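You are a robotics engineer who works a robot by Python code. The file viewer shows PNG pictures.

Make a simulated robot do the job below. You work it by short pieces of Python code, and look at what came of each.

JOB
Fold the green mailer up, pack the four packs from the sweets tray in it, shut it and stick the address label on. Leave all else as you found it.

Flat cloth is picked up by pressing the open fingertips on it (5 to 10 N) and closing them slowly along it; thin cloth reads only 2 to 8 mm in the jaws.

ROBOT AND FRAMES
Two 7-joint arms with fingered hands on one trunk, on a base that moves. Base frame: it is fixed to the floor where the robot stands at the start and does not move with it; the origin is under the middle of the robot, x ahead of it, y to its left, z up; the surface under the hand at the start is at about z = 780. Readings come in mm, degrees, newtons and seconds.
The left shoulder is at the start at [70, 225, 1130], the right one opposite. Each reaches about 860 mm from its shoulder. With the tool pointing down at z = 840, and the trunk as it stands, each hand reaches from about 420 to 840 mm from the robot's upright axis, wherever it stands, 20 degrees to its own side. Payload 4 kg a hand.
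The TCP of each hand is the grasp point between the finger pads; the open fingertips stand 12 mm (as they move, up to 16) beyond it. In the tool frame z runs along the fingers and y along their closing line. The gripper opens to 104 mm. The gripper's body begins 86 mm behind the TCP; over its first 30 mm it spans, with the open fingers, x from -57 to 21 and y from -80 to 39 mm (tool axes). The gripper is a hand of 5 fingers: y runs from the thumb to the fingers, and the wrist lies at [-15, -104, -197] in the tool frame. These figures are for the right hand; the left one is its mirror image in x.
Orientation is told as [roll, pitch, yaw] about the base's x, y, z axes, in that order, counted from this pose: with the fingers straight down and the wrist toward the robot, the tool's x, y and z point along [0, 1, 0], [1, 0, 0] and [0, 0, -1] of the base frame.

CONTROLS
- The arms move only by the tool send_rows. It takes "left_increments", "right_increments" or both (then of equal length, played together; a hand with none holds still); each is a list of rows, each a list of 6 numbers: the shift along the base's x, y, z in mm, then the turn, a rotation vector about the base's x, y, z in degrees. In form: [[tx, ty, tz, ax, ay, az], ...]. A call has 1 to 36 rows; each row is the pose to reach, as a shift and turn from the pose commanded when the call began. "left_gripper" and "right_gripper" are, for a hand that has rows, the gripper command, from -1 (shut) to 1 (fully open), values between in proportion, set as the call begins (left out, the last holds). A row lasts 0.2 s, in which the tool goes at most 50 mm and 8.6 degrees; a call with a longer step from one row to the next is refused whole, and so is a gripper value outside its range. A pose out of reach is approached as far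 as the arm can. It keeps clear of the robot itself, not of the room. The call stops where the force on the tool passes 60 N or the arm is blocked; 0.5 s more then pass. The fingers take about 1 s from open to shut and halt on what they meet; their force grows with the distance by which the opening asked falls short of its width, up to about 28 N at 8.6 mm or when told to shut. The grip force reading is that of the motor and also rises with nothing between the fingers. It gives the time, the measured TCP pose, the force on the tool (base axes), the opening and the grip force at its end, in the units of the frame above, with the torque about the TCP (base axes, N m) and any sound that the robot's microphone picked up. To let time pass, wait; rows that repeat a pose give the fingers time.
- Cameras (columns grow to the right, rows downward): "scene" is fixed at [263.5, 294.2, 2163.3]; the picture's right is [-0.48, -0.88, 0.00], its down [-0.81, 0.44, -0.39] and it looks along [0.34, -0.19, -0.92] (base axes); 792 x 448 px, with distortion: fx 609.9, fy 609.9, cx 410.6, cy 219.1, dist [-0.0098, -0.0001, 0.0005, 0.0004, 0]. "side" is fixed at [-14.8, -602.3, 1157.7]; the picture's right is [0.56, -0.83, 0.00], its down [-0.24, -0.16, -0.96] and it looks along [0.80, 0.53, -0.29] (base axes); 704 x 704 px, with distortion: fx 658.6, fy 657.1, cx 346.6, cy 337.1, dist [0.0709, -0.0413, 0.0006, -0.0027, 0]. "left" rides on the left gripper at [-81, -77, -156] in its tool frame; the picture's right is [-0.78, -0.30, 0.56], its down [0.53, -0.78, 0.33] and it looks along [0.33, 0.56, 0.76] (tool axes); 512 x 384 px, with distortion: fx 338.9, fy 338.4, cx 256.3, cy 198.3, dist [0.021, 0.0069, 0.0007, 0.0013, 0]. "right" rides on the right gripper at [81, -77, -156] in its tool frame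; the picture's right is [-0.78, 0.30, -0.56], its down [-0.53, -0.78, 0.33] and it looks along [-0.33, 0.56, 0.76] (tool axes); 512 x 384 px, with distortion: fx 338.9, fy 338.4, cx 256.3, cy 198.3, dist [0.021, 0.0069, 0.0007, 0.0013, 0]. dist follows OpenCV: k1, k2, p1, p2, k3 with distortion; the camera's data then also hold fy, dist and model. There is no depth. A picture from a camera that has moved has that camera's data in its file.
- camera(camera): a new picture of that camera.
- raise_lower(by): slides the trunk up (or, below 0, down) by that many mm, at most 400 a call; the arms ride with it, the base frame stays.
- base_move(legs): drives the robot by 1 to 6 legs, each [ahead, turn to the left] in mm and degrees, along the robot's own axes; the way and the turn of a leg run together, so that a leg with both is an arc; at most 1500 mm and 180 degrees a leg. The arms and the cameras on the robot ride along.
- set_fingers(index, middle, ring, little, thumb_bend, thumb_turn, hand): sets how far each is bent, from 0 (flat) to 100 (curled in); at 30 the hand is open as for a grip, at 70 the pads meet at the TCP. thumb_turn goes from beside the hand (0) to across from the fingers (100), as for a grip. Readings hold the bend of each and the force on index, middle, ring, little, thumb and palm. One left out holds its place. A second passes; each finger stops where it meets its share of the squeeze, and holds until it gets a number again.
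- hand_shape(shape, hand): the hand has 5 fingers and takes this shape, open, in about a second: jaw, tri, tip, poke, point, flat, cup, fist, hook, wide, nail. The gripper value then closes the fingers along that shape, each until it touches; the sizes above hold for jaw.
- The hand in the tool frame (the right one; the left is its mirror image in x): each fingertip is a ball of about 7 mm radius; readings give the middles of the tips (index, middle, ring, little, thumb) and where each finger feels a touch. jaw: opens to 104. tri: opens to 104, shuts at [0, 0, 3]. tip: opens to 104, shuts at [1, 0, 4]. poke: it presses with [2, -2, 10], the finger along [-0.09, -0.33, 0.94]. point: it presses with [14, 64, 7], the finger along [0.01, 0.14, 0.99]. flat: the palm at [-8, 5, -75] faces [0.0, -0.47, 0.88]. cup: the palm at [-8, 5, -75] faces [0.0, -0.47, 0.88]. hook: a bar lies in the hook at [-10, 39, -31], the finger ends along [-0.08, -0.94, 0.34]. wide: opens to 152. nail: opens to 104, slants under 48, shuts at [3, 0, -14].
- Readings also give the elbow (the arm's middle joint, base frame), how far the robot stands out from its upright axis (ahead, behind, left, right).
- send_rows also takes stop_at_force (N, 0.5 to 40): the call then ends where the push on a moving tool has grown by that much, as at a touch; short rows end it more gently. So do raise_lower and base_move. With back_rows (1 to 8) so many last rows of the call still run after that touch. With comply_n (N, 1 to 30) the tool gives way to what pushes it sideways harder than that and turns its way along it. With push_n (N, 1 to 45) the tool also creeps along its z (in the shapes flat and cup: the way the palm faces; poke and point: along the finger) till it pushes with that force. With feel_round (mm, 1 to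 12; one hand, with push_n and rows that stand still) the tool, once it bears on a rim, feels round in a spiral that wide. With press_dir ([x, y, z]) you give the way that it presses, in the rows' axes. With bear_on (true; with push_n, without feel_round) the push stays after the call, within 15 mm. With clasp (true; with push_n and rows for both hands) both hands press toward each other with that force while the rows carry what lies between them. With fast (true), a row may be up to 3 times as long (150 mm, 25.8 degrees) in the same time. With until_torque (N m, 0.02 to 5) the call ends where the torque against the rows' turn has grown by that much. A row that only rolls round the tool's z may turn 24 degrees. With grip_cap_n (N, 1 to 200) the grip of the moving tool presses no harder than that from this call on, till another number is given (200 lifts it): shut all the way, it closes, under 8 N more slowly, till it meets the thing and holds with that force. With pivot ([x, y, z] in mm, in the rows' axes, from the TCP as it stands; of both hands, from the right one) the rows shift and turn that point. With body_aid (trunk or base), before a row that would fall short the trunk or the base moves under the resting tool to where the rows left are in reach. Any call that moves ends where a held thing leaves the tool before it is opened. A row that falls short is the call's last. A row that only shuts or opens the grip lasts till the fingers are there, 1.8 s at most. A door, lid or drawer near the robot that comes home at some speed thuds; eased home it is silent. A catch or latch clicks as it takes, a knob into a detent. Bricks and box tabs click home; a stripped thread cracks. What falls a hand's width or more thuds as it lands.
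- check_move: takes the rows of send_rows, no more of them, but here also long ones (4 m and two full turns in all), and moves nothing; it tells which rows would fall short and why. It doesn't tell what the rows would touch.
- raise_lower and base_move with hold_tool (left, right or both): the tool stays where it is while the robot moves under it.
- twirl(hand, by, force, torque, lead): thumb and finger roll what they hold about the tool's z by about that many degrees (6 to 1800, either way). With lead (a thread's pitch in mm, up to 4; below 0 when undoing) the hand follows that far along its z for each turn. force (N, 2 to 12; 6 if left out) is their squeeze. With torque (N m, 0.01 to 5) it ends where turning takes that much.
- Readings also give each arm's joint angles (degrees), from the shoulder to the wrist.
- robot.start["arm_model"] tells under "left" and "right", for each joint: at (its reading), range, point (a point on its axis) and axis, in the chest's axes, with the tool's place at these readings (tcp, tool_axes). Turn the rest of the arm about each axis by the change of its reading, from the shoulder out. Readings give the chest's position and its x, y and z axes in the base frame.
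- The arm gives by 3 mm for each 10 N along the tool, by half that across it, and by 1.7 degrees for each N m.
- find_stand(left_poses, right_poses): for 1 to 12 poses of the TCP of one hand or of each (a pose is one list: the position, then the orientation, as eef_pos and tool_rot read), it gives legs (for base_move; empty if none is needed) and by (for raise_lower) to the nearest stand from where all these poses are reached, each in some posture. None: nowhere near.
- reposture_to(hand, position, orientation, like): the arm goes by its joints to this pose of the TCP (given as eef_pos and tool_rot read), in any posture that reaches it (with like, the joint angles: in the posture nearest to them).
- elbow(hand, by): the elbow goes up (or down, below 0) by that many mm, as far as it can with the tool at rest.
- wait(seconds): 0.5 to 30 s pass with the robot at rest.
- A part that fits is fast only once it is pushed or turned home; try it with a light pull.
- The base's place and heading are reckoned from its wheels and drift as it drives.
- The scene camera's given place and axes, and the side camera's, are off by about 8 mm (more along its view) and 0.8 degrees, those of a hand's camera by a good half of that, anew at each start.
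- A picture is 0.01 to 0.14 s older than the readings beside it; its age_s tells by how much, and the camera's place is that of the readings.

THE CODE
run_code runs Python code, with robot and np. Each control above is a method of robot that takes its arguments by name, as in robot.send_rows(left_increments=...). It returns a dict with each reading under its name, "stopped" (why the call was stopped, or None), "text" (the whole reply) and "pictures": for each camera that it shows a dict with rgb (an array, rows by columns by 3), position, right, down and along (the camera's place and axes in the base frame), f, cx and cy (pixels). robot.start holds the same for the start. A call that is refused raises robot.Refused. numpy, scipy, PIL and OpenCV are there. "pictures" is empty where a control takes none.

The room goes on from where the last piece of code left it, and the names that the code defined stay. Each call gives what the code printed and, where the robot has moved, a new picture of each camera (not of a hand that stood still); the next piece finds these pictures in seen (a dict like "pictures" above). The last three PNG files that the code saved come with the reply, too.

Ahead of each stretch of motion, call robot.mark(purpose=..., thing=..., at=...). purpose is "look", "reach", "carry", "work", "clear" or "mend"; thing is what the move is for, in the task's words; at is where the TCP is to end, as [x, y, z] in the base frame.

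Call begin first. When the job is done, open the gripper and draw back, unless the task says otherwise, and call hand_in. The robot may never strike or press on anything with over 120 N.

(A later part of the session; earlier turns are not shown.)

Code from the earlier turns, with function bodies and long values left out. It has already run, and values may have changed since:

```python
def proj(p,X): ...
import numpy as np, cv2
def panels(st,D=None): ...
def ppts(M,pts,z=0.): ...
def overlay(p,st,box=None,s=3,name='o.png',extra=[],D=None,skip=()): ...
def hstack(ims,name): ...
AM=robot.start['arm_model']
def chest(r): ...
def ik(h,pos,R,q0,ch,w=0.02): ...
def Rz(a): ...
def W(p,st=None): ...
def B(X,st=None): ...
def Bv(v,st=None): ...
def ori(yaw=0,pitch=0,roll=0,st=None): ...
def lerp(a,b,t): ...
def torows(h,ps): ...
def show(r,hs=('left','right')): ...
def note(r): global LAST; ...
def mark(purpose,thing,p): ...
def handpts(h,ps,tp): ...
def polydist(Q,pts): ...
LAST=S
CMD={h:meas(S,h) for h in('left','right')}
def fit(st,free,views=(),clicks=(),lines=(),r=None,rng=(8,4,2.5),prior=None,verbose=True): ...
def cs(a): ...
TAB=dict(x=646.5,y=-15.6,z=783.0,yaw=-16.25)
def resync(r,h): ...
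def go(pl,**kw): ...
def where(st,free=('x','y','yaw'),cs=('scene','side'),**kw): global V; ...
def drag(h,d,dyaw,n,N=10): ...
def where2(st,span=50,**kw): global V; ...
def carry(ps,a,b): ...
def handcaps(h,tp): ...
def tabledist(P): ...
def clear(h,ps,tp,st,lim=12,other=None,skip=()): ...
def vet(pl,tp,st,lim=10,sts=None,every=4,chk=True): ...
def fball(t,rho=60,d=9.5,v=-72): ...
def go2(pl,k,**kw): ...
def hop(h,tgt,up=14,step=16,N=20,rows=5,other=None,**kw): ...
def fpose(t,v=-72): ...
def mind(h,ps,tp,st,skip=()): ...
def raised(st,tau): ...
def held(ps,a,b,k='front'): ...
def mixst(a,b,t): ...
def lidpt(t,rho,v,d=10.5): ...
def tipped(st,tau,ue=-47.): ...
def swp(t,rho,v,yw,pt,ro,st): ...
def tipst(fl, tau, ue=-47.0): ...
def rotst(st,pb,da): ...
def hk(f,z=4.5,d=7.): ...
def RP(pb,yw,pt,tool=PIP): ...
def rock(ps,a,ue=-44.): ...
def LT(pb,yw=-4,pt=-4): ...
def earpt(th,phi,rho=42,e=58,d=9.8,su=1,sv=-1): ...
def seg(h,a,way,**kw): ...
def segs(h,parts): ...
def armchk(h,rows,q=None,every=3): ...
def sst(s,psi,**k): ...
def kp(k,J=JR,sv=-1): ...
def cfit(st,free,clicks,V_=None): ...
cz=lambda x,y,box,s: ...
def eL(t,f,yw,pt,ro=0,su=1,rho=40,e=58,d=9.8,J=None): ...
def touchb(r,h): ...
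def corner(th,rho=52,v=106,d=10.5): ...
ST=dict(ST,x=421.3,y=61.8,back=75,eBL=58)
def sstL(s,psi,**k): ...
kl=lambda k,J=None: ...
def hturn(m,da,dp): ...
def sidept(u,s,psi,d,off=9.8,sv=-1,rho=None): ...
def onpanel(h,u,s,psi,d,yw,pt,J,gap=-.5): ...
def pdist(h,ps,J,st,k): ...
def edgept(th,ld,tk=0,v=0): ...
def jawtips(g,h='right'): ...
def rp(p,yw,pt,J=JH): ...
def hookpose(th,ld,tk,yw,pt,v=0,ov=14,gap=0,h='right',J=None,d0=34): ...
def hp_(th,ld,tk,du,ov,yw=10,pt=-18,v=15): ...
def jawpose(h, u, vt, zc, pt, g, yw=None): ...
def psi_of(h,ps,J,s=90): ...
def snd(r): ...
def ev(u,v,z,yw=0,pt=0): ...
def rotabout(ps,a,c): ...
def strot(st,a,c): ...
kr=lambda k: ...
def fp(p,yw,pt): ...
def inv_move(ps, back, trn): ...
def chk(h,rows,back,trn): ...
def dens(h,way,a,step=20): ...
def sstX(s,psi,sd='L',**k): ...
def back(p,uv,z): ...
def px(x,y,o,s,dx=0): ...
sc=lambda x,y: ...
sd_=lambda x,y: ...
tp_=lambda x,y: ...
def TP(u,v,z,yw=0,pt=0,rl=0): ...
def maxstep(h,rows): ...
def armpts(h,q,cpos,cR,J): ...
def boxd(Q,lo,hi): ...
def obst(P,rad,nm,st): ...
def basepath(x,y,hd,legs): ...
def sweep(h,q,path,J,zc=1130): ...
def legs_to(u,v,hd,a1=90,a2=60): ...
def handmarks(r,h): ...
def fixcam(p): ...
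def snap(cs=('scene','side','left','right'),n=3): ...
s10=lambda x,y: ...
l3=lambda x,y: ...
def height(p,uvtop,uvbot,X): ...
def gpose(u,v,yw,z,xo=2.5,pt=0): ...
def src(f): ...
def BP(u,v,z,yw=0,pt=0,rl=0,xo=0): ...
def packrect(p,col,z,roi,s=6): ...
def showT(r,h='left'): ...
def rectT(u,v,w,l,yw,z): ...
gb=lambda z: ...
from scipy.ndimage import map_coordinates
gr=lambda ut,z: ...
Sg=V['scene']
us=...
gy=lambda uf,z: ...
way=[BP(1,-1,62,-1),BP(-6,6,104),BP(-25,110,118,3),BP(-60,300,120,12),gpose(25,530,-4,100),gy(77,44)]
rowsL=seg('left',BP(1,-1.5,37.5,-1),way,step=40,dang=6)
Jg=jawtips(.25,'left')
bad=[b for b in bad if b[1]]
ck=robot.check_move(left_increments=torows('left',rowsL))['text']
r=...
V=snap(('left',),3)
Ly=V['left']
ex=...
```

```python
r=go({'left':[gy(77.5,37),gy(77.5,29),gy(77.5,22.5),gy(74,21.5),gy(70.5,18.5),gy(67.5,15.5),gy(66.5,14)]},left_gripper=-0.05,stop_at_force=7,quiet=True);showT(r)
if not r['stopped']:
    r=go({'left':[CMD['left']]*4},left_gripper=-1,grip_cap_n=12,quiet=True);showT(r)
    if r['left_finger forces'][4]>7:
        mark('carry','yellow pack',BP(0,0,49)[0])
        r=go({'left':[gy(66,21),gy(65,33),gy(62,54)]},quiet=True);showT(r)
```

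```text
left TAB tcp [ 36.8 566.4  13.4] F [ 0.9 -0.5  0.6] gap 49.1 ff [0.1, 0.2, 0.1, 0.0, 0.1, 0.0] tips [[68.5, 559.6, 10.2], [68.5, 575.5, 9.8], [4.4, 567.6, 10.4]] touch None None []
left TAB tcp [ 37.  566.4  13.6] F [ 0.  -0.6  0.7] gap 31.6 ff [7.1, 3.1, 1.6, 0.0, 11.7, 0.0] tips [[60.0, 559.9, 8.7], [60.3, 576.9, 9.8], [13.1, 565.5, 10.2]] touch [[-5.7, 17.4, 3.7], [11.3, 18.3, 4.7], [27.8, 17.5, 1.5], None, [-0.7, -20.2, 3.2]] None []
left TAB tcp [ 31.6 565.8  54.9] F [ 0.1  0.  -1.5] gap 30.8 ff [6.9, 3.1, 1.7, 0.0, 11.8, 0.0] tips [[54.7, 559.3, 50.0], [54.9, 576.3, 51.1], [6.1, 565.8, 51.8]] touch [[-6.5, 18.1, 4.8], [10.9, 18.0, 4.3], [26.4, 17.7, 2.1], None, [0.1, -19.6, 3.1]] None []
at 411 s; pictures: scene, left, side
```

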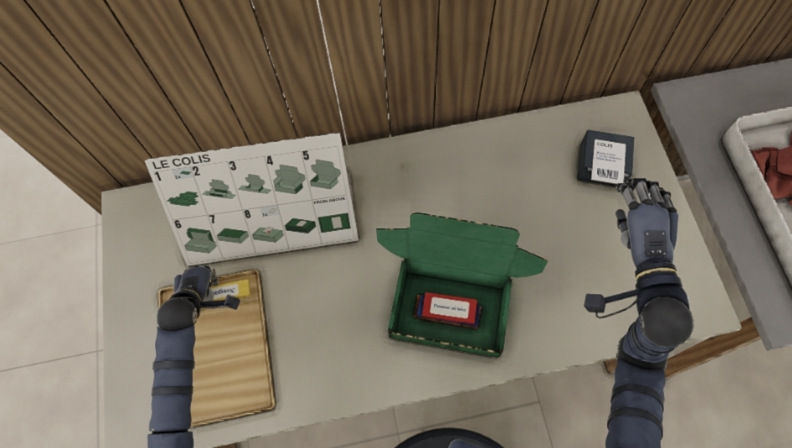

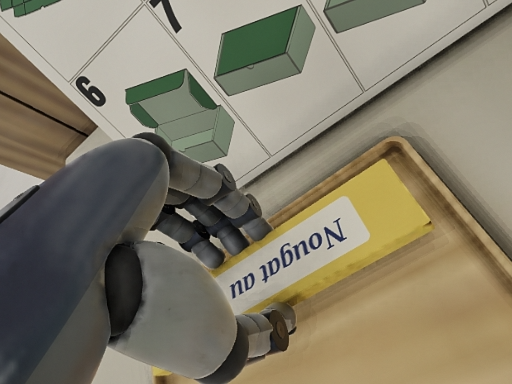

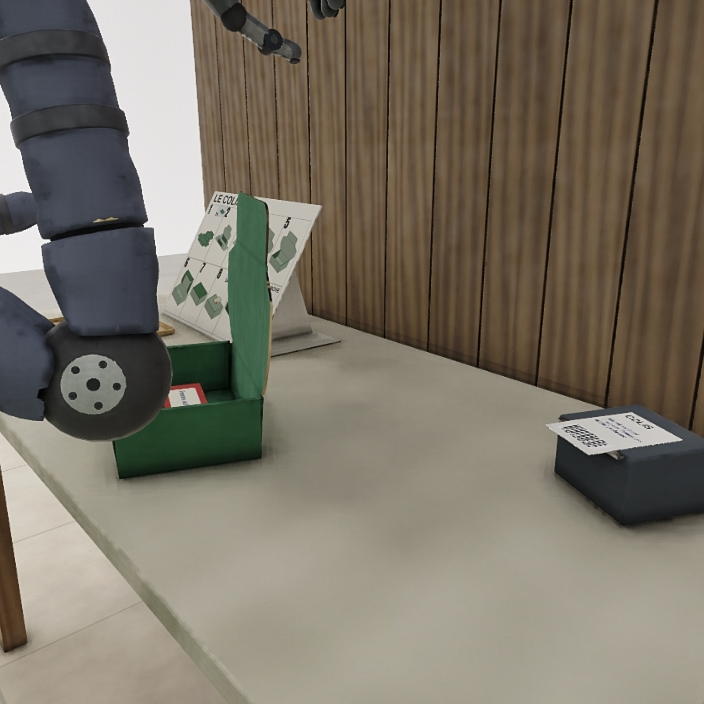

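```python
way=[gpose(8,535,-4,100),BP(-65,300,126,12),BP(-22,120,128,3),BP(-2,10,116,0),BP(1,-1,86,0),BP(1,-1,60,0)]
rowsL=seg('left',CMD['left'],way,step=38,dang=6)
print(len(rowsL),maxstep('left',rowsL))
Jg=jawtips(0,'left')
bad=[(np.round(B(ps[0],ST)),clear('left',ps,Jg,ST,lim=12)) for ps in rowsL[1:]]
bad=[b for b in bad if b[1]];print(bad)
ck=robot.check_move(left_increments=torows('left',rowsL))['text'];print(ck[:30])
if not bad and 'every row is in reach' in ck:
    r=go({'left':rowsL},quiet=True);show(r,('left',))
    if not r['stopped']:
        r=go({'left':[BP(0,-1,z,0) for z in (56,52,48,44,41)]},stop_at_force=2.2,quiet=True);show(r,('left',))
```

```text
19 (np.float64(40.9), np.float64(1.9))
[]
every row is in reach
left fin
t 415.0 stopped: None ['left_touch: [[-6.0, 17.8, 4.3], [10.8, 18.1, 4.2], [27.4, 16.8, 2.0], -, [0.4, -19.8, 3.4]]']
  left tcp [ 1.8 -0.1 60. ] rpy [0.1 0.  0.3] err [0.8 0.9 0. ] 0.3 F [-0.5 -0.3  0.1] ff [7.1, 2.8, 1.3, 0.0, 11.5, 0.0] gap 31.3
    ix [23.5 -5.9 55.9] mid [24.7 11.1 56.2] th [-23.7  -0.8  56.9] q [ 42.  22. -55. 120.  20. -99.  55.] elb [530. 403. 907.]
t 416.4 stopped: stopped in row 5 (left hand): the force on the tool changed by as much as was asked; the commanded pose now lies on the row's line, as far along as the tool got ['left_touch: [[-6.3, 17.8, 3.5], [11.2, 16.9, 3.1], [26.9, 16.8, 1.6], -, [0.6, -20.2, 3.0]]']
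  left tcp [ 0.8 -0.5 48. ] rpy [0.1 0.  0.3] err [0. 0. 0.] 0.0 F [ 0.7 -1.   0.7] ff [7.2, 3.0, 1.8, 0.0, 11.7, 0.1] gap 31.2
    ix [22.5 -6.3 43.9] mid [23.7 10.7 44.2] th [-24.7  -1.2  44.9] q [ 40.  23. -56. 119.  18. -98.  55.] elb [526. 403. 901.]
at 416 s; pictures: scene, left, side
```

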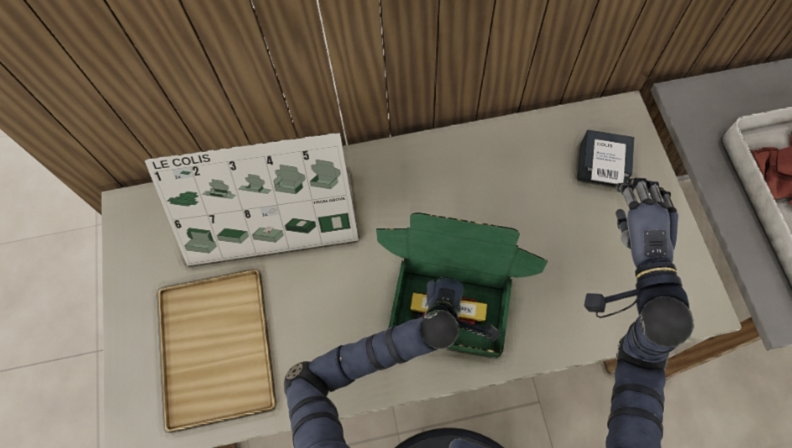

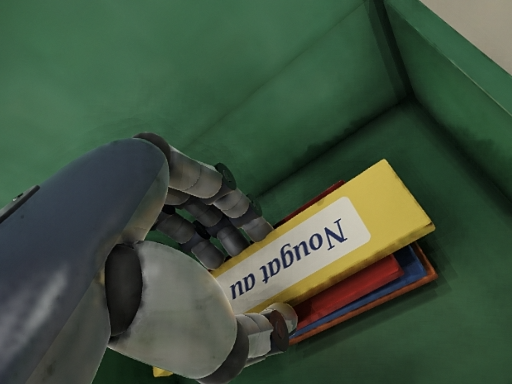

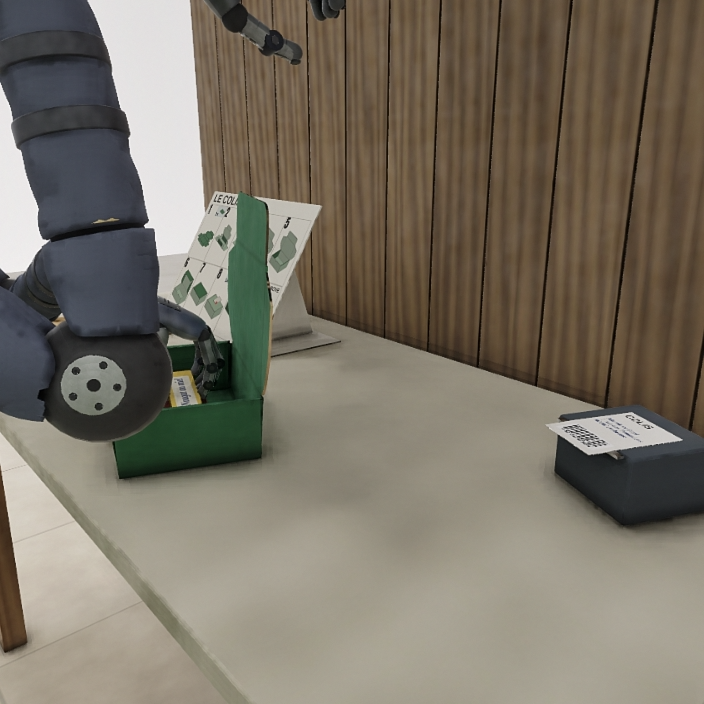

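```python
V=snap(('scene','side'),4)
st=fit(dict(ST,tuck=0,wL=0,wR=0),['x','y','yaw','lid','tuck','wL','wR'],[V['scene'],V['side']],rng=(5,3,2))
print({k:round(float(v),1) for k,v in st.items()})
hstack([overlay(V['scene'],st,(360,190,560,370),4,None),overlay(V['side'],st,(100,180,300,500),2.25,None)],'a.png')
M,pts,fl=panels(st)['wR'];print(np.array([B(p) for p in ppts(M,pts)]).round(1))
M,pts,fl=panels(st)['tuck'];print(np.array([B(p) for p in ppts(M,pts)]).round(1))
print(AM['left']['range'],AM['right']['range'])
P,rad,nm=handpts('right',(np.zeros(3),np.eye(3)),jawtips(0.3,'right'))
seen_=set()
for p,r_,n in zip(P,rad,nm):
    if n[:2] in('ix','th'): print(n,p.round(),r_)
print(sorted(set(nm)))
```

```text
fit n 258 med 0.56 {'x': (544.8, 0.3), 'y': (50.5, 0.3), 'yaw': (-38.3, 0.1), 'lid': (-2.2, 0.1), 'tuck': (3.0, 0.5), 'wL': (0.9, 0.6), 'wR': (6.0, 0.4)}
{'x': 544.8, 'y': 50.5, 'z': 783.0, 'yaw': -38.3, 'front': 85.0, 'back': 87.5, 'eBR': 90.0, 'eFR': 90.0, 'sR': 90.0, 'eBL': 90.0, 'eFL': 90.0, 'lid': -2.2, 'sL': 90.0, 'tL': 90.0, 'iL': 90.0, 'tR': 90.0, 'iR': 90.0, 'tuck': 3.0, 'wL': 0.9, 'wR': 6.0}
[[  86.4 -115.4   79.6]
 [  85.3 -130.3   83.7]
 [  84.6 -150.2   98.8]
 [  84.7 -168.1  120.9]
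 [  85.6 -182.4  148.4]
 [  90.4 -182.4  206.1]
 [  98.7 -115.2  228.7]]
[[  99.2 -111.5  235.6]
 [ 100.7 -111.5  285.5]
 [ 101.1 -105.5  301.5]
 [ 101.1  -89.5  307.5]
 [  99.5   88.1  307.5]
 [  99.2  104.1  301.5]
 [  98.6  110.1  285.5]
 [  97.2  110.1  235.6]]
[[-66.0, 170.0], [-23.0, 147.0], [-147.0, 147.0], [2.0, 144.0], [-164.0, 164.0], [-115.0, 115.0], [-172.0, 172.0]] [[-66.0, 170.0], [-23.0, 147.0], [-147.0, 147.0], [2.0, 144.0], [-164.0, 164.0], [-115.0, 115.0], [-172.0, 172.0]]
ixP [ 14.  33. -77.] 9.5
ixP [ 14.  35. -72.] 9.5
ixP [ 13.  37. -68.] 9.5
ixP [ 13.  38. -63.] 9.5
ixP [ 12.  40. -58.] 9.5
ixP [ 12.  42. -54.] 9.5
ixP [ 11.  44. -49.] 9.5
ixP [ 11.  46. -45.] 9.5
ixP [ 10.  48. -40.] 9.5
ixP [ 10.  49. -35.] 9.5
ixM [ 10.  49. -35.] 9.0
ixM [  9.  48. -29.] 9.0
ixM [  8.  47. -23.] 9.0
ixM [  8.  45. -17.] 9.0
ixM [  7.  44. -11.] 9.0
ix [  7.  44. -11.] 7.0
ix [ 7. 42. -6.] 7.0
ix [ 6. 41. -2.] 7.0
ix [ 6. 40.  3.] 7.0
thP [  0. -37. -94.] 14.0
thP [ -0. -39. -89.] 14.0
thP [ -0. -41. -84.] 14.0
thP [ -0. -42. -78.] 14.0
thP [ -0. -44. -73.] 14.0
thP [ -0. -46. -68.] 14.0
thP [ -0. -48. -63.] 14.0
thP [ -0. -50. -58.] 14.0
thP [ -0. -52. -52.] 14.0
thM [ -0. -52. -52.] 9.5
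thM [ -0. -51. -47.] 9.5
thM [ -0. -50. -41.] 9.5
thM [ -0. -49. -36.] 9.5
thM [ -0. -48. -30.] 9.5
thM [ -0. -47. -25.] 9.5
thM [ -0. -46. -19.] 9.5
th [ -0. -46. -19.] 7.3
th [ -0. -45. -13.] 7.3
th [ -0. -44.  -8.] 7.3
th [ -0. -43.  -2.] 7.3
th [ -0. -42.   3.] 7.3
['cam', 'cambar', 'ix', 'ixM', 'ixP', 'lit', 'litM', 'litP', 'mid', 'midM', 'midP', 'palm', 'ring', 'ring0', 'ringM', 'ringP', 'th', 'thM', 'thP', 'wrist']
at 416 s; pictures: a.png
```

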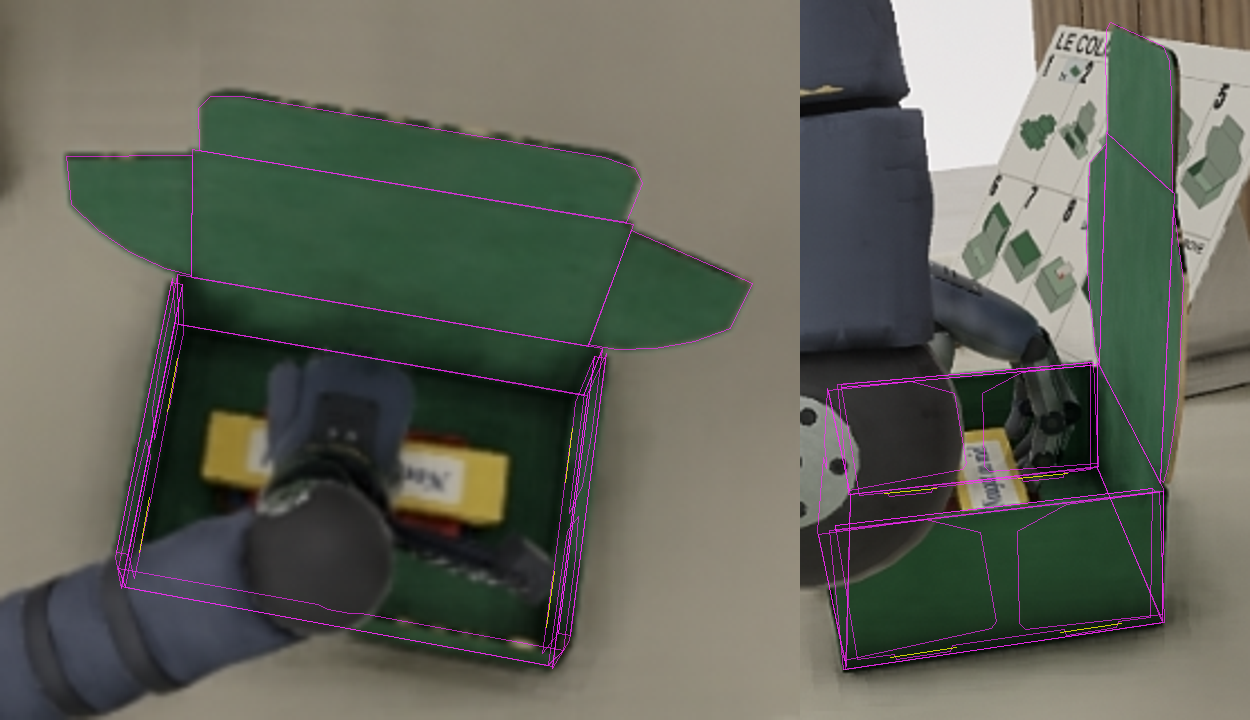

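```python
ST.update({k:float(v) for k,v in st.items()});ST['wR']=3;ST['tuck']=2
def sideR(h,psi,tilt=0,st=None):
    # hand from the side: z_tool horizontal, psi deg from +u toward the box's middle, finger row upright, index on top
    s=1 if h=='right' else -1;a=np.radians(psi)
    z=np.array([np.cos(a),s*np.sin(a),0]);y=np.array([np.sin(a),-s*np.cos(a),0])
    t=np.radians(tilt);z=z*np.cos(t)-np.array([0,0,1])*np.sin(t)
    x=np.cross(y,z);return Rz((st or ST)['yaw'])@np.column_stack([x,y,z])
print(Rz(30))
def wingpt(h,phi,rho,d,off,st=None):
    st=dict(st or ST);k='wR' if h=='right' else 'wL';st[k]=phi
    M,pts,fl=panels(st)[k];P=ppts(M,pts)
    o=P[0];er=P[-1]-P[0];er/=np.linalg.norm(er)
    ed=P[4]-o-er*((P[4]-o)@er);ed/=np.linalg.norm(ed)
    n=np.cross(ed,er)*(1 if h=='right' else -1)
    return o+er*rho+ed*d+n*off,n
for h in('right','left'):
    for phi in (0,90,147): 
        p,n=wingpt(h,phi,100,52,10);print(h,phi,B(p).round(1),Bv(n).round(2))
M,pts,fl=panels(ST)['wL'];print(np.array([B(p) for p in ppts(M,pts)]).round(1))
M,pts,fl=panels(ST)['tuck'];print(np.array([B(p) for p in ppts(M,pts)]).round(1))
print(B(CMD['right'][0]),Bv(CMD['right'][1][:,2]),Bv(CMD['right'][1][:,1]),LAST['right_joint angles'],chest(LAST))
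```

```text
[[ 0.87 -0.5   0.  ]
 [ 0.5   0.87  0.  ]
 [ 0.    0.    1.  ]]
right 0 [  83.2 -166.5  180. ] [-1.    0.    0.08]
right 90 [  41.4 -104.5  183.5] [0. 1. 0.]
right 147 [ 73.3 -65.5 180.9] [ 0.84  0.54 -0.07]
left 0 [ 83.2 166.5 180. ] [-1.   -0.    0.08]
left 90 [ 41.4 104.5 183.5] [-0. -1. -0.]
left 147 [ 73.3  65.5 180.9] [ 0.84 -0.54 -0.07]
[[ 85.  114.5  79.6]
 [ 85.  129.5  83.6]
 [ 86.  149.5  98.5]
 [ 87.5 167.5 120.5]
 [ 89.5 181.9 148. ]
 [ 94.3 181.9 205.6]
 [ 97.3 114.5 228.7]]
[[  97.8 -110.8  235.6]
 [ 100.2 -110.8  285.4]
 [ 101.  -104.8  301.4]
 [ 101.3  -88.8  307.4]
 [ 101.3   88.8  307.4]
 [ 101.   104.8  301.4]
 [ 100.2  110.8  285.4]
 [  97.8  110.8  235.6]]
[ 113.49 -252.61  467.4 ] [ 0.75  0.15 -0.64] [0.63 0.13 0.76] [60.9, 17.2, -3.7, 127.4, 18.1, -98.1, 13.6] (array([ 112.5,  258.2, 1130.6]), array([[ 0.86,  0.51,  0.  ],
       [-0.51,  0.86, -0.  ],
       [ 0.  ,  0.  ,  1.  ]]))
at 416 s; pictures: none, as the robot has not moved
```

```python
def wingpt(h,phi,rho,d,off,st=None):
    st=dict(st or ST);k='wR' if h=='right' else 'wL';st[k]=phi
    M,pts,fl=panels(st)[k];P=ppts(M,pts)
    o=P[0];er=P[-1]-P[0];er/=np.linalg.norm(er)
    ed=P[4]-o-er*((P[4]-o)@er);ed/=np.linalg.norm(ed)
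    n=-np.cross(ed,er)*(1 if h=='right' else -1)
    return o+er*rho+ed*d+n*off,n
GW=0.3
def wpose(h,phi,d=53,off=10,psi=None,rho=98):
    if psi is None: psi=np.interp(phi,[0,60,150],[78,72,52])
    R_=sideR(h,psi);p,n=wingpt(h,phi,rho,d,off);return (p-R_@jawtips(GW,h)[1],R_)
def tuckpinch(h,v,dz=0,pt=-15,du=0,yw=0):
    R_=ori(yw,pt,0,ST);return (W([101.8+du,v,290+dz],ST)-R_@np.array([0,0,3.5]),R_)
# left hand
wayL=[BP(0,-1,90),BP(0,-5,200,0,-6),BP(22,-12,315,0,-14),tuckpinch('left',-20,62,du=-22),tuckpinch('left',-20,40,du=-2),tuckpinch('left',-20,0)]
rowsL=seg('left',BP(0.5,-1,50),wayL,step=32,dang=6)
midR=(W([105,-275,330],ST),lerp(CMD['right'],wpose('right',3,100,24),.55)[1])
wayR=[midR,wpose('right',3,112,25),wpose('right',3,53,22)]
rowsR=seg('right',CMD['right'],wayR,n=len(rowsL))
print(len(rowsL),len(rowsR),maxstep('left',rowsL),maxstep('right',rowsR))
JLo=jawtips(0,'left');JRo=jawtips(GW,'right')
for a,b in zip(rowsL,rowsR):
    print(B(a[0]).round(),clear('left',a,JLo,ST,lim=14),B(b[0]).round(),clear('right',b,JRo,ST,lim=14))
qL=armchk('left',rowsL);qR=armchk('right',rowsR)
sw=[wpose('right',p) for p in np.arange(3,151,7.)]
qR2=armchk('right',sw,qR,4)
for p,ps in zip(np.arange(3,151,7.),sw):
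    if int(p)%3==0: print(p,B(ps[0]).round(),clear('right',ps,JRo,dict(ST,wR=p),lim=14))
print(robot.check_move(left_increments=torows('left',rowsL),right_increments=torows('right',rowsR))['text'][:700])
```

```text
15 15 (np.float64(34.3), np.float64(2.4)) (np.float64(39.1), np.float64(8.6))
[ 0. -1. 66.] [] [ 113. -256.  457.] []
[ 0. -1. 87.] [] [ 112. -261.  444.] []
[ -0.  -1. 113.] [] [ 111. -265.  428.] []
[ -1.  -2. 141.] [] [ 109. -269.  409.] []
[ -1.  -4. 172.] [] [ 108. -272.  388.] []
[  0.  -5. 205.] [] [ 106. -274.  365.] []
[  3.  -7. 238.] [] [ 105. -275.  341.] []
[  9.  -8. 272.] [] [ 104. -274.  312.] []
[ 18. -11. 305.] [] [ 100. -268.  275.] []
[ 35. -15. 332.] [] [  93. -257.  238.] []
[ 61. -18. 349.] [] [  85. -245.  209.] []
[ 87. -20. 352.] [] [  77. -232.  191.] []
[ 99. -20. 331.] [] [  70. -216.  187.] []
[101. -20. 310.] [] [  71. -187.  187.] ['ix-wR:13']
[101. -20. 293.] [] [  72. -164.  187.] ['ixM-wR:10']
l 0 [  42.   22.  -55.  120.   19. -101.   55.] e 0.0 0.0 elb [529. 397. 906.] cam 1165 lim 14
l 3 [  53.   22.  -55.  124.   28. -108.   60.] e 0.0 0.0 elb [564. 376. 953.] cam 1155 lim 7
l 6 [  77.   25.  -62.  125.   45. -107.   72.] e 0.0 0.0 elb [ 609.  369. 1071.] cam 1158 lim 8
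l 9 [  91.   23.  -62.  117.   51. -105.   70.] e 0.0 0.0 elb [ 612.  354. 1146.] cam 1144 lim 10
l 12 [ 91.  20. -64. 104.  47. -97.  64.] e 0.0 0.0 elb [ 609.  338. 1145.] cam 1129 lim 18
l 14 [ 87.  22. -67. 107.  43. -94.  66.] e 0.0 0.0 elb [ 610.  345. 1123.] cam 1135 lim 21
r 0 [ 59.  16.  -1. 128.  20. -98.  15.] e 0.0 0.0 elb [ 252. -194.  984.] cam 517 lim 16
r 3 [ 49.  11.  11. 130.  27. -97.  21.] e 0.0 0.0 elb [ 243. -162.  936.] cam 556 lim 14
r 6 [ 38.   2.  26. 129.  38. -94.  26.] e 0.0 0.0 elb [ 231. -100.  881.] cam 624 lim 15
r 9 [ 23. -11.  37. 124.  50. -88.  24.] e 0.0 0.0 elb [207.   0. 837.] cam 718 lim 12
r 12 [ 10. -14.  32. 121.  62. -77.  31.] e 0.0 0.0 elb [155.  55. 816.] cam 760 lim 9
r 14 [  5. -14.  20. 122.  57. -66.  34.] e 0.0 0.0 elb [137.  68. 812.] cam 769 lim 9
r 0 [  3. -13.  19. 124.  58. -66.  35.] e 0.0 0.0 elb [124.  71. 810.] cam 771 lim 10
r 4 [ -4. -13.  15. 130.  55. -61.  38.] e 0.0 0.0 elb [ 93.  91. 808.] cam 784 lim 10
r 8 [-10. -13.   9. 135.  49. -54.  41.] e 0.0 0.0 elb [ 64. 111. 810.] cam 797 lim 9
r 12 [-16. -14.  -3. 138.  33. -43.  49.] e 0.0 0.0 elb [ 39. 134. 818.] cam 813 lim 6
r 16 [-18. -15. -14. 136.  10. -34.  63.] e 0.0 0.0 elb [ 34. 148. 823.] cam 823 lim 8
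r 20 [-16. -16. -23. 131. -19. -30.  86.] e 0.0 0.0 elb [ 48. 149. 822.] cam 825 lim 7
r 21 [-15. -16. -24. 129. -26. -30.  92.] e 0.0 0.0 elb [ 54. 146. 821.] cam 823 lim 7
3.0 [  60. -164.  188.] ['ixM-wR:-2']
24.0 [  41. -161.  189.] ['ix-wR:-0']
45.0 [  23. -152.  191.] ['ix-wR:0']
66.0 [  10. -136.  192.] ['mid-wR:1']
87.0 [   3. -115.  193.] ['mid-wR:0']
108.0 [  3. -92. 193.] ['mid-wR:1']
129.0 [ 10. -71. 192.] ['mid-wR:1']
150.0 [ 24. -52. 191.] ['mid-wR:1']
every row is in reach
left fingertips at the last pose, as now bent (base frame): [[625.0, -46.0, 1080.0], [636.0, -33.0, 1080.0], [645.0, -20.0, 1084.0], [649.0, -4.0, 1095.0], [593.0, -13.0, 1069.0]]
right fingertips at the last pose, as now bent (base frame): [[517.0, -139.0, 975.0], [517.0, -139.0, 958.0], [514.0, -141.0, 941.0], [506.0, -151.0, 926.0], [487.0, -103.0, 969.0]]
at 416 s; pictures: scene, side
```

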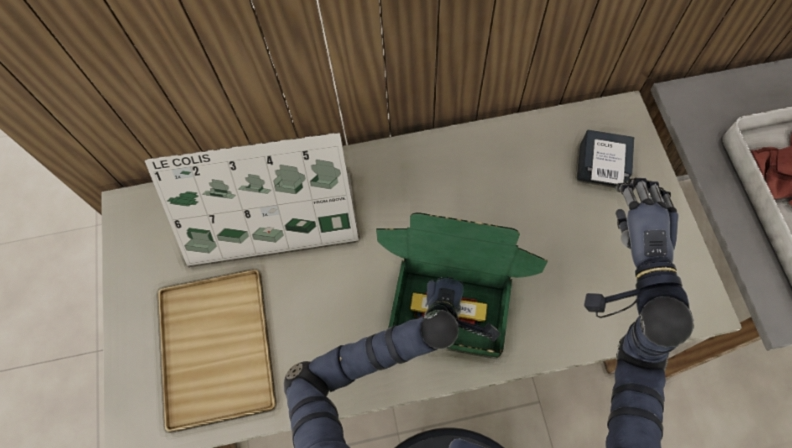

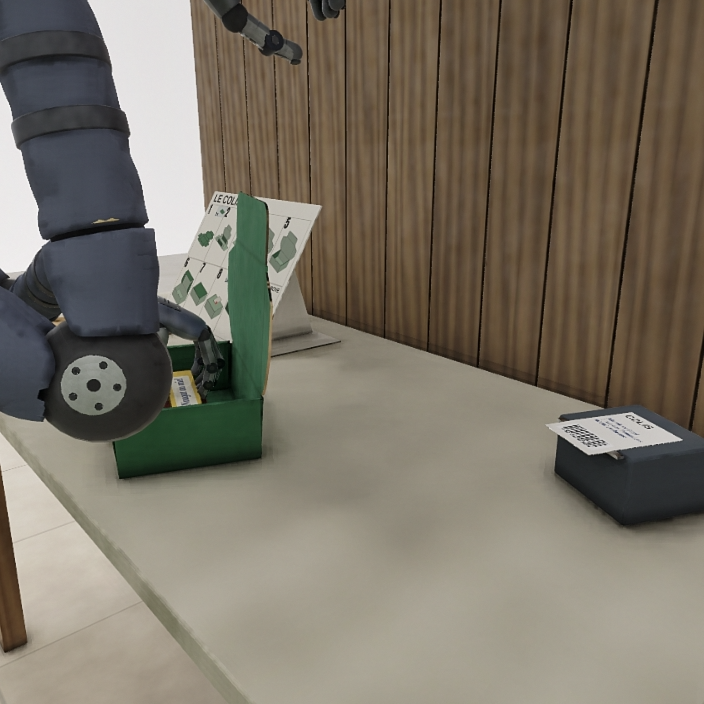

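```python
def armchk2(h,rows,q=None,every=3,dz=0):
    q=np.array(LAST[h+'_joint angles']) if q is None else q;c=chest(LAST);ch=(c[0]+np.array([0,0,dz]),c[1]);lo,hi=np.array(AM[h]['range']).T
    for i,ps in enumerate(rows):
        q,e,ea,pts=ik(h,ps[0],ps[1],q,ch)
        if i%every==0 or i==len(rows)-1 or e>1: print(h[0],i,q.round(),'e',round(e,1),round(ea,1),'elb(box)',B(pts[3]).round(),'lim',round(np.minimum(q-lo,hi-q).min()))
    return q
def wpose(h,phi,d=53,off=10,psi=None,rho=98):
    if psi is None: psi=np.interp(phi,[0,80,150],[82,78,54])
    R_=sideR(h,psi);p,n=wingpt(h,phi,rho,d,off);return (p-R_@jawtips(GW,h)[1],R_)
up=lambda ps,dz:(ps[0]+np.array([0,0,dz]),ps[1])
DZ=100
wayL=[BP(3,-5,220,0,-5),BP(24,-12,315,0,-13),tuckpinch('left',-20,60,du=-22),tuckpinch('left',-20,40,du=-2),tuckpinch('left',-20,0)]
sR=up(CMD['right'],DZ)
midR=(W([108,-280,370],ST),lerp(sR,wpose('right',3,100,24),.55)[1])
wayR=[midR,wpose('right',3,112,25),wpose('right',3,53,22)]
rowsR=seg('right',sR,wayR,step=42,dang=6.5)
rowsL=seg('left',BP(0.5,-1,50+DZ),wayL,n=len(rowsR))
print(len(rowsL),len(rowsR))
qL=armchk2('left',rowsL,dz=DZ);qR=armchk2('right',rowsR,dz=DZ)
sw=[wpose('right',p) for p in np.arange(3,151,7.)]
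qR2=armchk2('right',sw,qR,4,dz=DZ)
for p,ps in zip(np.arange(3,151,7.),sw):
    if int(p)%3==0: print(p,B(ps[0]).round(),clear('right',ps,JRo,dict(ST,wR=p),lim=14,other=('left',rowsL[-1],jawtips(-1,'left'))))
```

```text
18 18
l 0 [ 41.  22. -55. 120.  18. -99.  55.] e 0.0 0.0 elb(box) [-231.  264.  220.] lim 16
l 3 [  45.   21.  -54.  124.   19. -104.   55.] e 0.0 0.0 elb(box) [-213.  259.  233.] lim 11
l 6 [  55.   21.  -56.  126.   24. -107.   60.] e 0.0 0.0 elb(box) [-181.  265.  277.] lim 8
l 9 [  68.   22.  -59.  124.   31. -106.   65.] e 0.0 0.0 elb(box) [-151.  273.  340.] lim 9
l 12 [  73.   19.  -58.  114.   32. -102.   61.] e 0.0 0.0 elb(box) [-136.  259.  365.] lim 13
l 15 [ 70.  20. -61. 110.  28. -95.  61.] e 0.0 0.0 elb(box) [-143.  261.  346.] lim 20
l 17 [ 67.  20. -63. 110.  26. -93.  61.] e 0.0 0.0 elb(box) [-149.  263.  334.] lim 22
r 0 [ 58.  17.  -1. 128.  19. -98.  15.] e 0.0 0.0 elb(box) [ -80. -375.  299.] lim 16
r 3 [ 48.  13.  10. 130.  27. -95.  18.] e 0.0 0.0 elb(box) [-111. -363.  246.] lim 14
r 6 [ 35.   6.  22. 129.  37. -91.  20.] e 0.0 0.0 elb(box) [-164. -334.  189.] lim 15
r 9 [ 23.  -3.  33. 123.  50. -85.  17.] e 0.0 0.0 elb(box) [-226. -294.  151.] lim 20
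r 12 [ 13. -12.  40. 111.  63. -81.   9.] e 0.0 0.0 elb(box) [-290. -250.  134.] lim 11
r 15 [  6. -14.  35. 105.  72. -76.  12.] e 0.0 0.0 elb(box) [-329. -243.  128.] lim 9
r 17 [  2. -14.  25. 106.  71. -66.  13.] e 0.0 0.0 elb(box) [-348. -243.  127.] lim 9
r 0 [ -0. -14.  24. 109.  72. -65.  14.] e 0.0 0.0 elb(box) [-362. -247.  125.] lim 9
r 4 [ -6. -13.  21. 114.  73. -62.  15.] e 0.0 0.0 elb(box) [-395. -252.  125.] lim 10
r 8 [-12. -13.  16. 118.  72. -56.  15.] e 0.0 0.0 elb(box) [-427. -255.  128.] lim 10
r 12 [-17. -14.   8. 121.  68. -47.  16.] e 0.0 0.0 elb(box) [-455. -254.  135.] lim 9
r 16 [-22. -14.  -4. 122.  56. -27.  22.] e 0.0 0.0 elb(box) [-481. -250.  144.] lim 9
r 20 [-22. -19. -12. 118.  30. -13.  39.] e 0.0 0.0 elb(box) [-483. -224.  152.] lim 4
r 21 [-22. -21. -13. 116.  22. -10.  44.] e 0.0 0.0 elb(box) [-482. -211.  156.] lim 2
3.0 [  60. -167.  188.] ['ix-wR:-1']
24.0 [  41. -165.  189.] ['ix-wR:-0']
45.0 [  23. -156.  191.] ['ix-wR:0']
66.0 [   9. -142.  192.] ['mid-wR:1']
87.0 [   1. -122.  193.] ['mid-wR:0']
108.0 [  1. -97. 193.] ['mid-wR:1']
129.0 [  9. -73. 192.] ['mid-wR:1']
150.0 [ 23. -54. 191.] ['mid-wR:1']
at 416 s; pictures: none, as the robot has not moved
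```

```python
mark('clear','yellow pack',BP(0.5,-1,150)[0])
r=go({'left':[BP(0.5,-1,49),BP(0.5,-1,50)]},left_gripper=0.0,quiet=True);show(r,('left',))
r=robot.raise_lower(by=100,hold_tool='right');note(r);resync(r,'left');resync(r,'right');show(r)
print(chest(LAST)[0])
midR=(W([108,-280,330],ST),lerp(CMD['right'],wpose('right',3,100,24),.55)[1])
wayR=[midR,wpose('right',3,112,25),wpose('right',3,53,22)]
rowsR=seg('right',CMD['right'],wayR,step=40,dang=6.3)
rowsL=seg('left',CMD['left'],wayL,n=len(rowsR))
print(len(rowsL),len(rowsR),maxstep('left',rowsL),maxstep('right',rowsR))
for a,b in zip(rowsL,rowsR):
    ca,cb=clear('left',a,JLo,ST,lim=12),clear('right',b,JRo,ST,lim=12,other=('left',a,JLo))
    if ca or cb: print(B(a[0]).round(),ca,B(b[0]).round(),cb)
print(robot.check_move(left_increments=torows('left',rowsL),right_increments=torows('right',rowsR))['text'][:200])
print(robot.check_move(right_increments=torows('right',rowsR+sw[::2]))['text'][:400])
```

```text
t 417.3 stopped: None []
  left tcp [ 0.3  0.2 50.7] rpy [ 0.1  0.  -0.2] err [-0.2  1.2  0.7] 0.2 F [-0.5  0.3 -0.5] ff [0.0, 0.0, 0.1, 0.0, 0.1, 0.0] gap 43.5
    ix [29.7 -6.2 47.4] mid [30.  11.6 46.4] th [-31.4   0.9  48.1] q [ 41.  22. -56. 120.  18. -98.  55.] elb [525. 403. 903.]
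t 419.5 stopped: None []
  left tcp [  1.1  -0.4 151.5] rpy [ 0.1  0.  -0.2] err [0. 0. 0.] 0.0 F [ 0.3 -0.4  0.2] ff [0.1, 0.0, 0.1, 0.0, 0.0, 0.0] gap 51.5
    ix [ 34.3  -6.1 147.9] mid [ 34.1  10.1 147.7] th [-32.8  -0.4 148.1] q [ 41.  22. -55. 120.  19. -99.  55.] elb [ 527.  404. 1000.]
  right tcp [ 113.3 -252.7  465.6] rpy [ -0.3 -50.   12. ] err [0. 0. 0.] 0.0 F [-0.2 -0.1  0.1] ff [0.1, 0.1, 0.0, 0.1, 0.0, 0.1] gap 31.9
    ix [ 130.1 -243.4  481.3] mid [ 132.6 -259.5  481.4] th [ 100.4 -256.1  445.7] q [ 40.  18.  -2. 135.  15. -86.  13.] elb [ 193. -168.  998.]
[ 113.   258.4 1225.8]
19 19 (np.float64(20.1), np.float64(1.8)) (np.float64(30.8), np.float64(6.8))
[101. -20. 303.] [] [  70. -187.  187.] ['ix-wR:12']
[101. -20. 293.] [] [  72. -167.  187.] ['ix-wR:11']
every row is in reach
left fingertips at the last pose, as now bent (base frame): [[633.0, -53.0, 1081.0], [643.0, -39.0, 1081.0], [652.0, -26.0, 1085.0], [662.0, -14.0, 1097.0], [585.0, -8.0, 1065.0]
right hand would fall short: row 29 (row 29: the arm would meet the robot's body; short by 6.0 mm and 2.0 degrees; another posture of the arm reaches the last pose; with body_aid the robot looks for a place from which the rows are in reach)
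right fingertips at the last pose, as now bent (base frame): [[533.0, -28.0, 982.0], [533.0, -28.0, 965.0], [529.0, -30.0, 948.0], [518.0, -35.0, 933.0], [517.
at 419 s; pictures: scene, left, side
```

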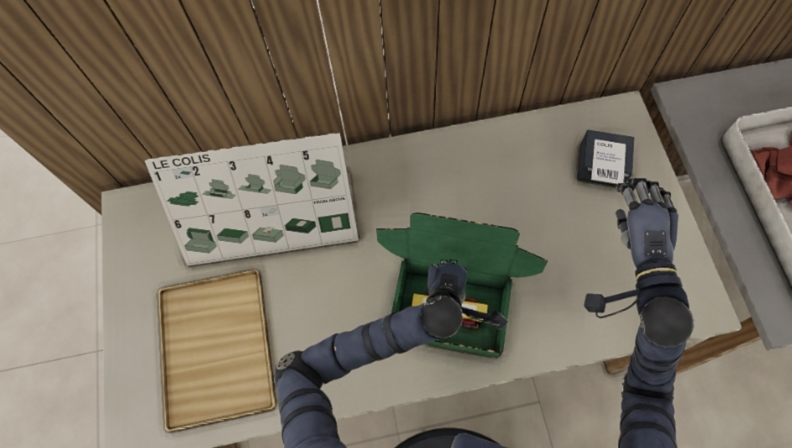

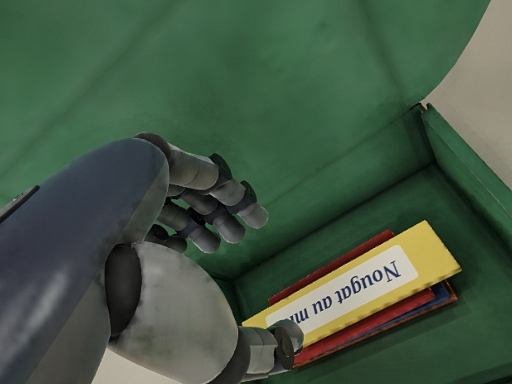

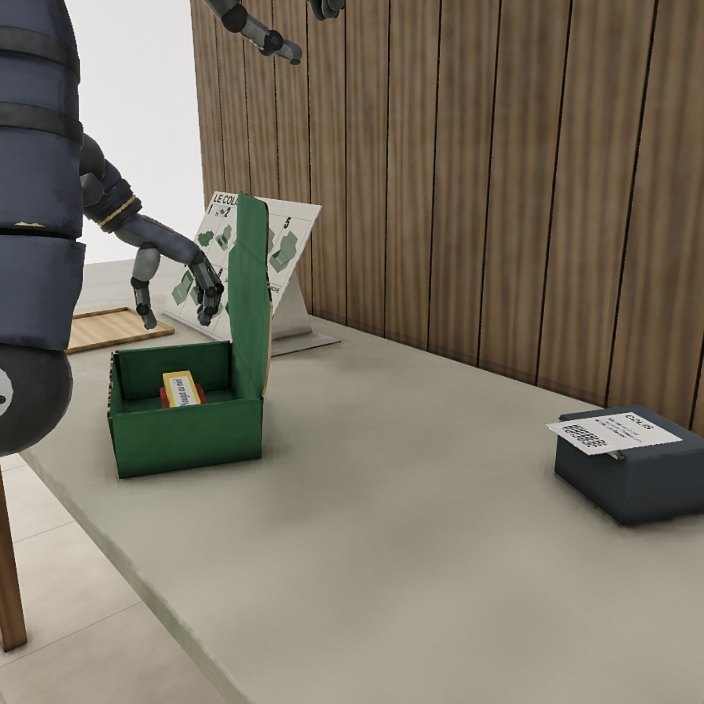

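```python
PSI=([0,80,150],[82,80,64])
def wpose(h,phi,d=53,off=10,psi=None,rho=98):
    if psi is None: psi=np.interp(phi,*PSI)
    R_=sideR(h,psi);p,n=wingpt(h,phi,rho,d,off);return (p-R_@jawtips(GW,h)[1],R_)
sw=[wpose('right',p) for p in np.arange(3,158,11.)]
print(robot.check_move(right_increments=torows('right',rowsR+sw))['text'][:300])
for p in (120,135,150,155):
    ps=wpose('right',p);P,rad,nm=handpts('right',ps,JRo);M,pts,fl=panels(dict(ST,wR=p))['wR'];d=polydist((P-M[:3,3])@M[:3,:3],pts)-rad
    print(p,{n:round(float(min(d[np.array(nm)==n])),1) for n in ('ix','ixM','ixP','mid','midM','midP','ring','ringM','lit','litM')},clear('right',ps,JRo,dict(ST,wR=p),lim=20,skip=('wR',)))
```

```text
right hand would fall short: row 34 (row 34: the arm would meet the robot's body; short by 10.0 mm and 1.0 degrees; another posture of the arm reaches the last pose; with body_aid the robot looks for a place from which the rows are in reach)
right fingertips at the last pose, as now bent (base frame
120 {'ix': 2.1, 'ixM': 13.9, 'ixP': 36.0, 'mid': 0.5, 'midM': 12.5, 'midP': 34.7, 'ring': 3.2, 'ringM': 14.8, 'lit': 15.3, 'litM': 26.1} []
135 {'ix': 2.3, 'ixM': 12.6, 'ixP': 32.2, 'mid': 0.5, 'midM': 10.3, 'midP': 29.1, 'ring': 2.5, 'ringM': 12.2, 'lit': 13.2, 'litM': 23.5} []
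150 {'ix': 2.4, 'ixM': 10.7, 'ixP': 27.0, 'mid': 0.5, 'midM': 7.7, 'midP': 22.2, 'ring': 1.9, 'ringM': 9.1, 'lit': 10.6, 'litM': 19.9} []
155 {'ix': 2.4, 'ixM': 9.7, 'ixP': 24.3, 'mid': 0.5, 'midM': 6.5, 'midP': 18.9, 'ring': 1.6, 'ringM': 7.7, 'lit': 9.4, 'litM': 18.1} []
at 419 s; pictures: scene, side
```

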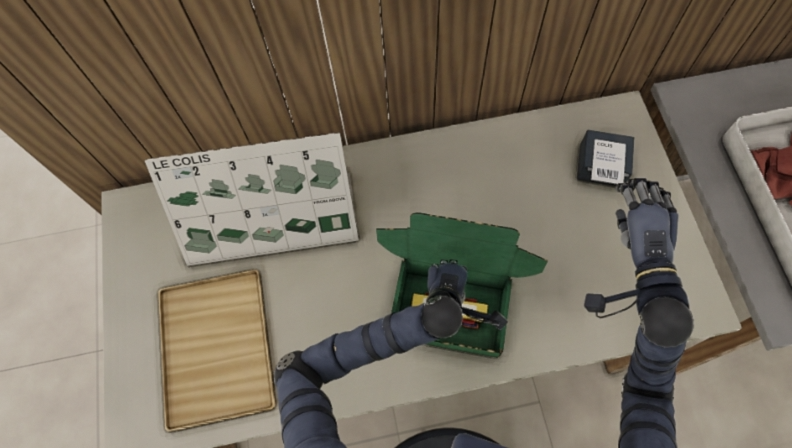

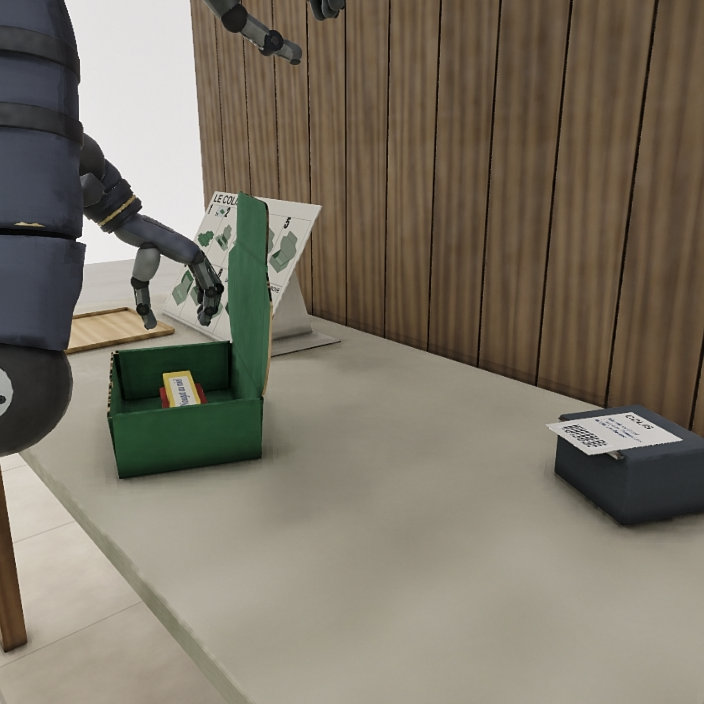

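```python
mark('reach','green mailer (lid and right wing)',rowsL[-1][0])
r=go({'left':rowsL[:-2],'right':rowsR[:-2]},right_gripper=GW,quiet=True);show(r)
V=snap(('scene','side','left','right'),2)
hstack([overlay(V['left'],ST,None,1.5,None),overlay(V['right'],ST,None,1.5,None)],'a.png')
```

```text
t 423.3 stopped: None []
  left tcp [ 99.8 -20.4 315.4] rpy [  0.1 -14.9  -0. ] err [-0.6 -0.4  1.2] 0.1 F [ 0.3 -0.4  0.5] ff [0.0, 0.0, 0.0, 0.0, 0.1, 0.1] gap 51.5
    ix [132.8 -26.  320.4] mid [132.6  -9.8 320.2] th [ 67.9 -20.5 303.4] q [ 62.  15. -52. 110.  21. -99.  52.] elb [ 572.  328. 1089.]
  right tcp [  69.5 -211.9  188.1] rpy [90.2  0.2 -8.1] err [ 0.5 -0.1  1.4] 0.3 F [ 0.  -0.4  1. ] ff [0.1, 0.1, 0.0, 0.1, 0.0, 0.0] gap 67.5
    ix [ 110.3 -214.1  194.1] mid [ 110.6 -213.4  177.3] th [  28.3 -203.8  188.2] q [ -5.  12.  10. 106.  90. -45.  18.] elb [ 11. -28. 907.]
at 423 s; pictures: scene, right, left, side, a.png
```

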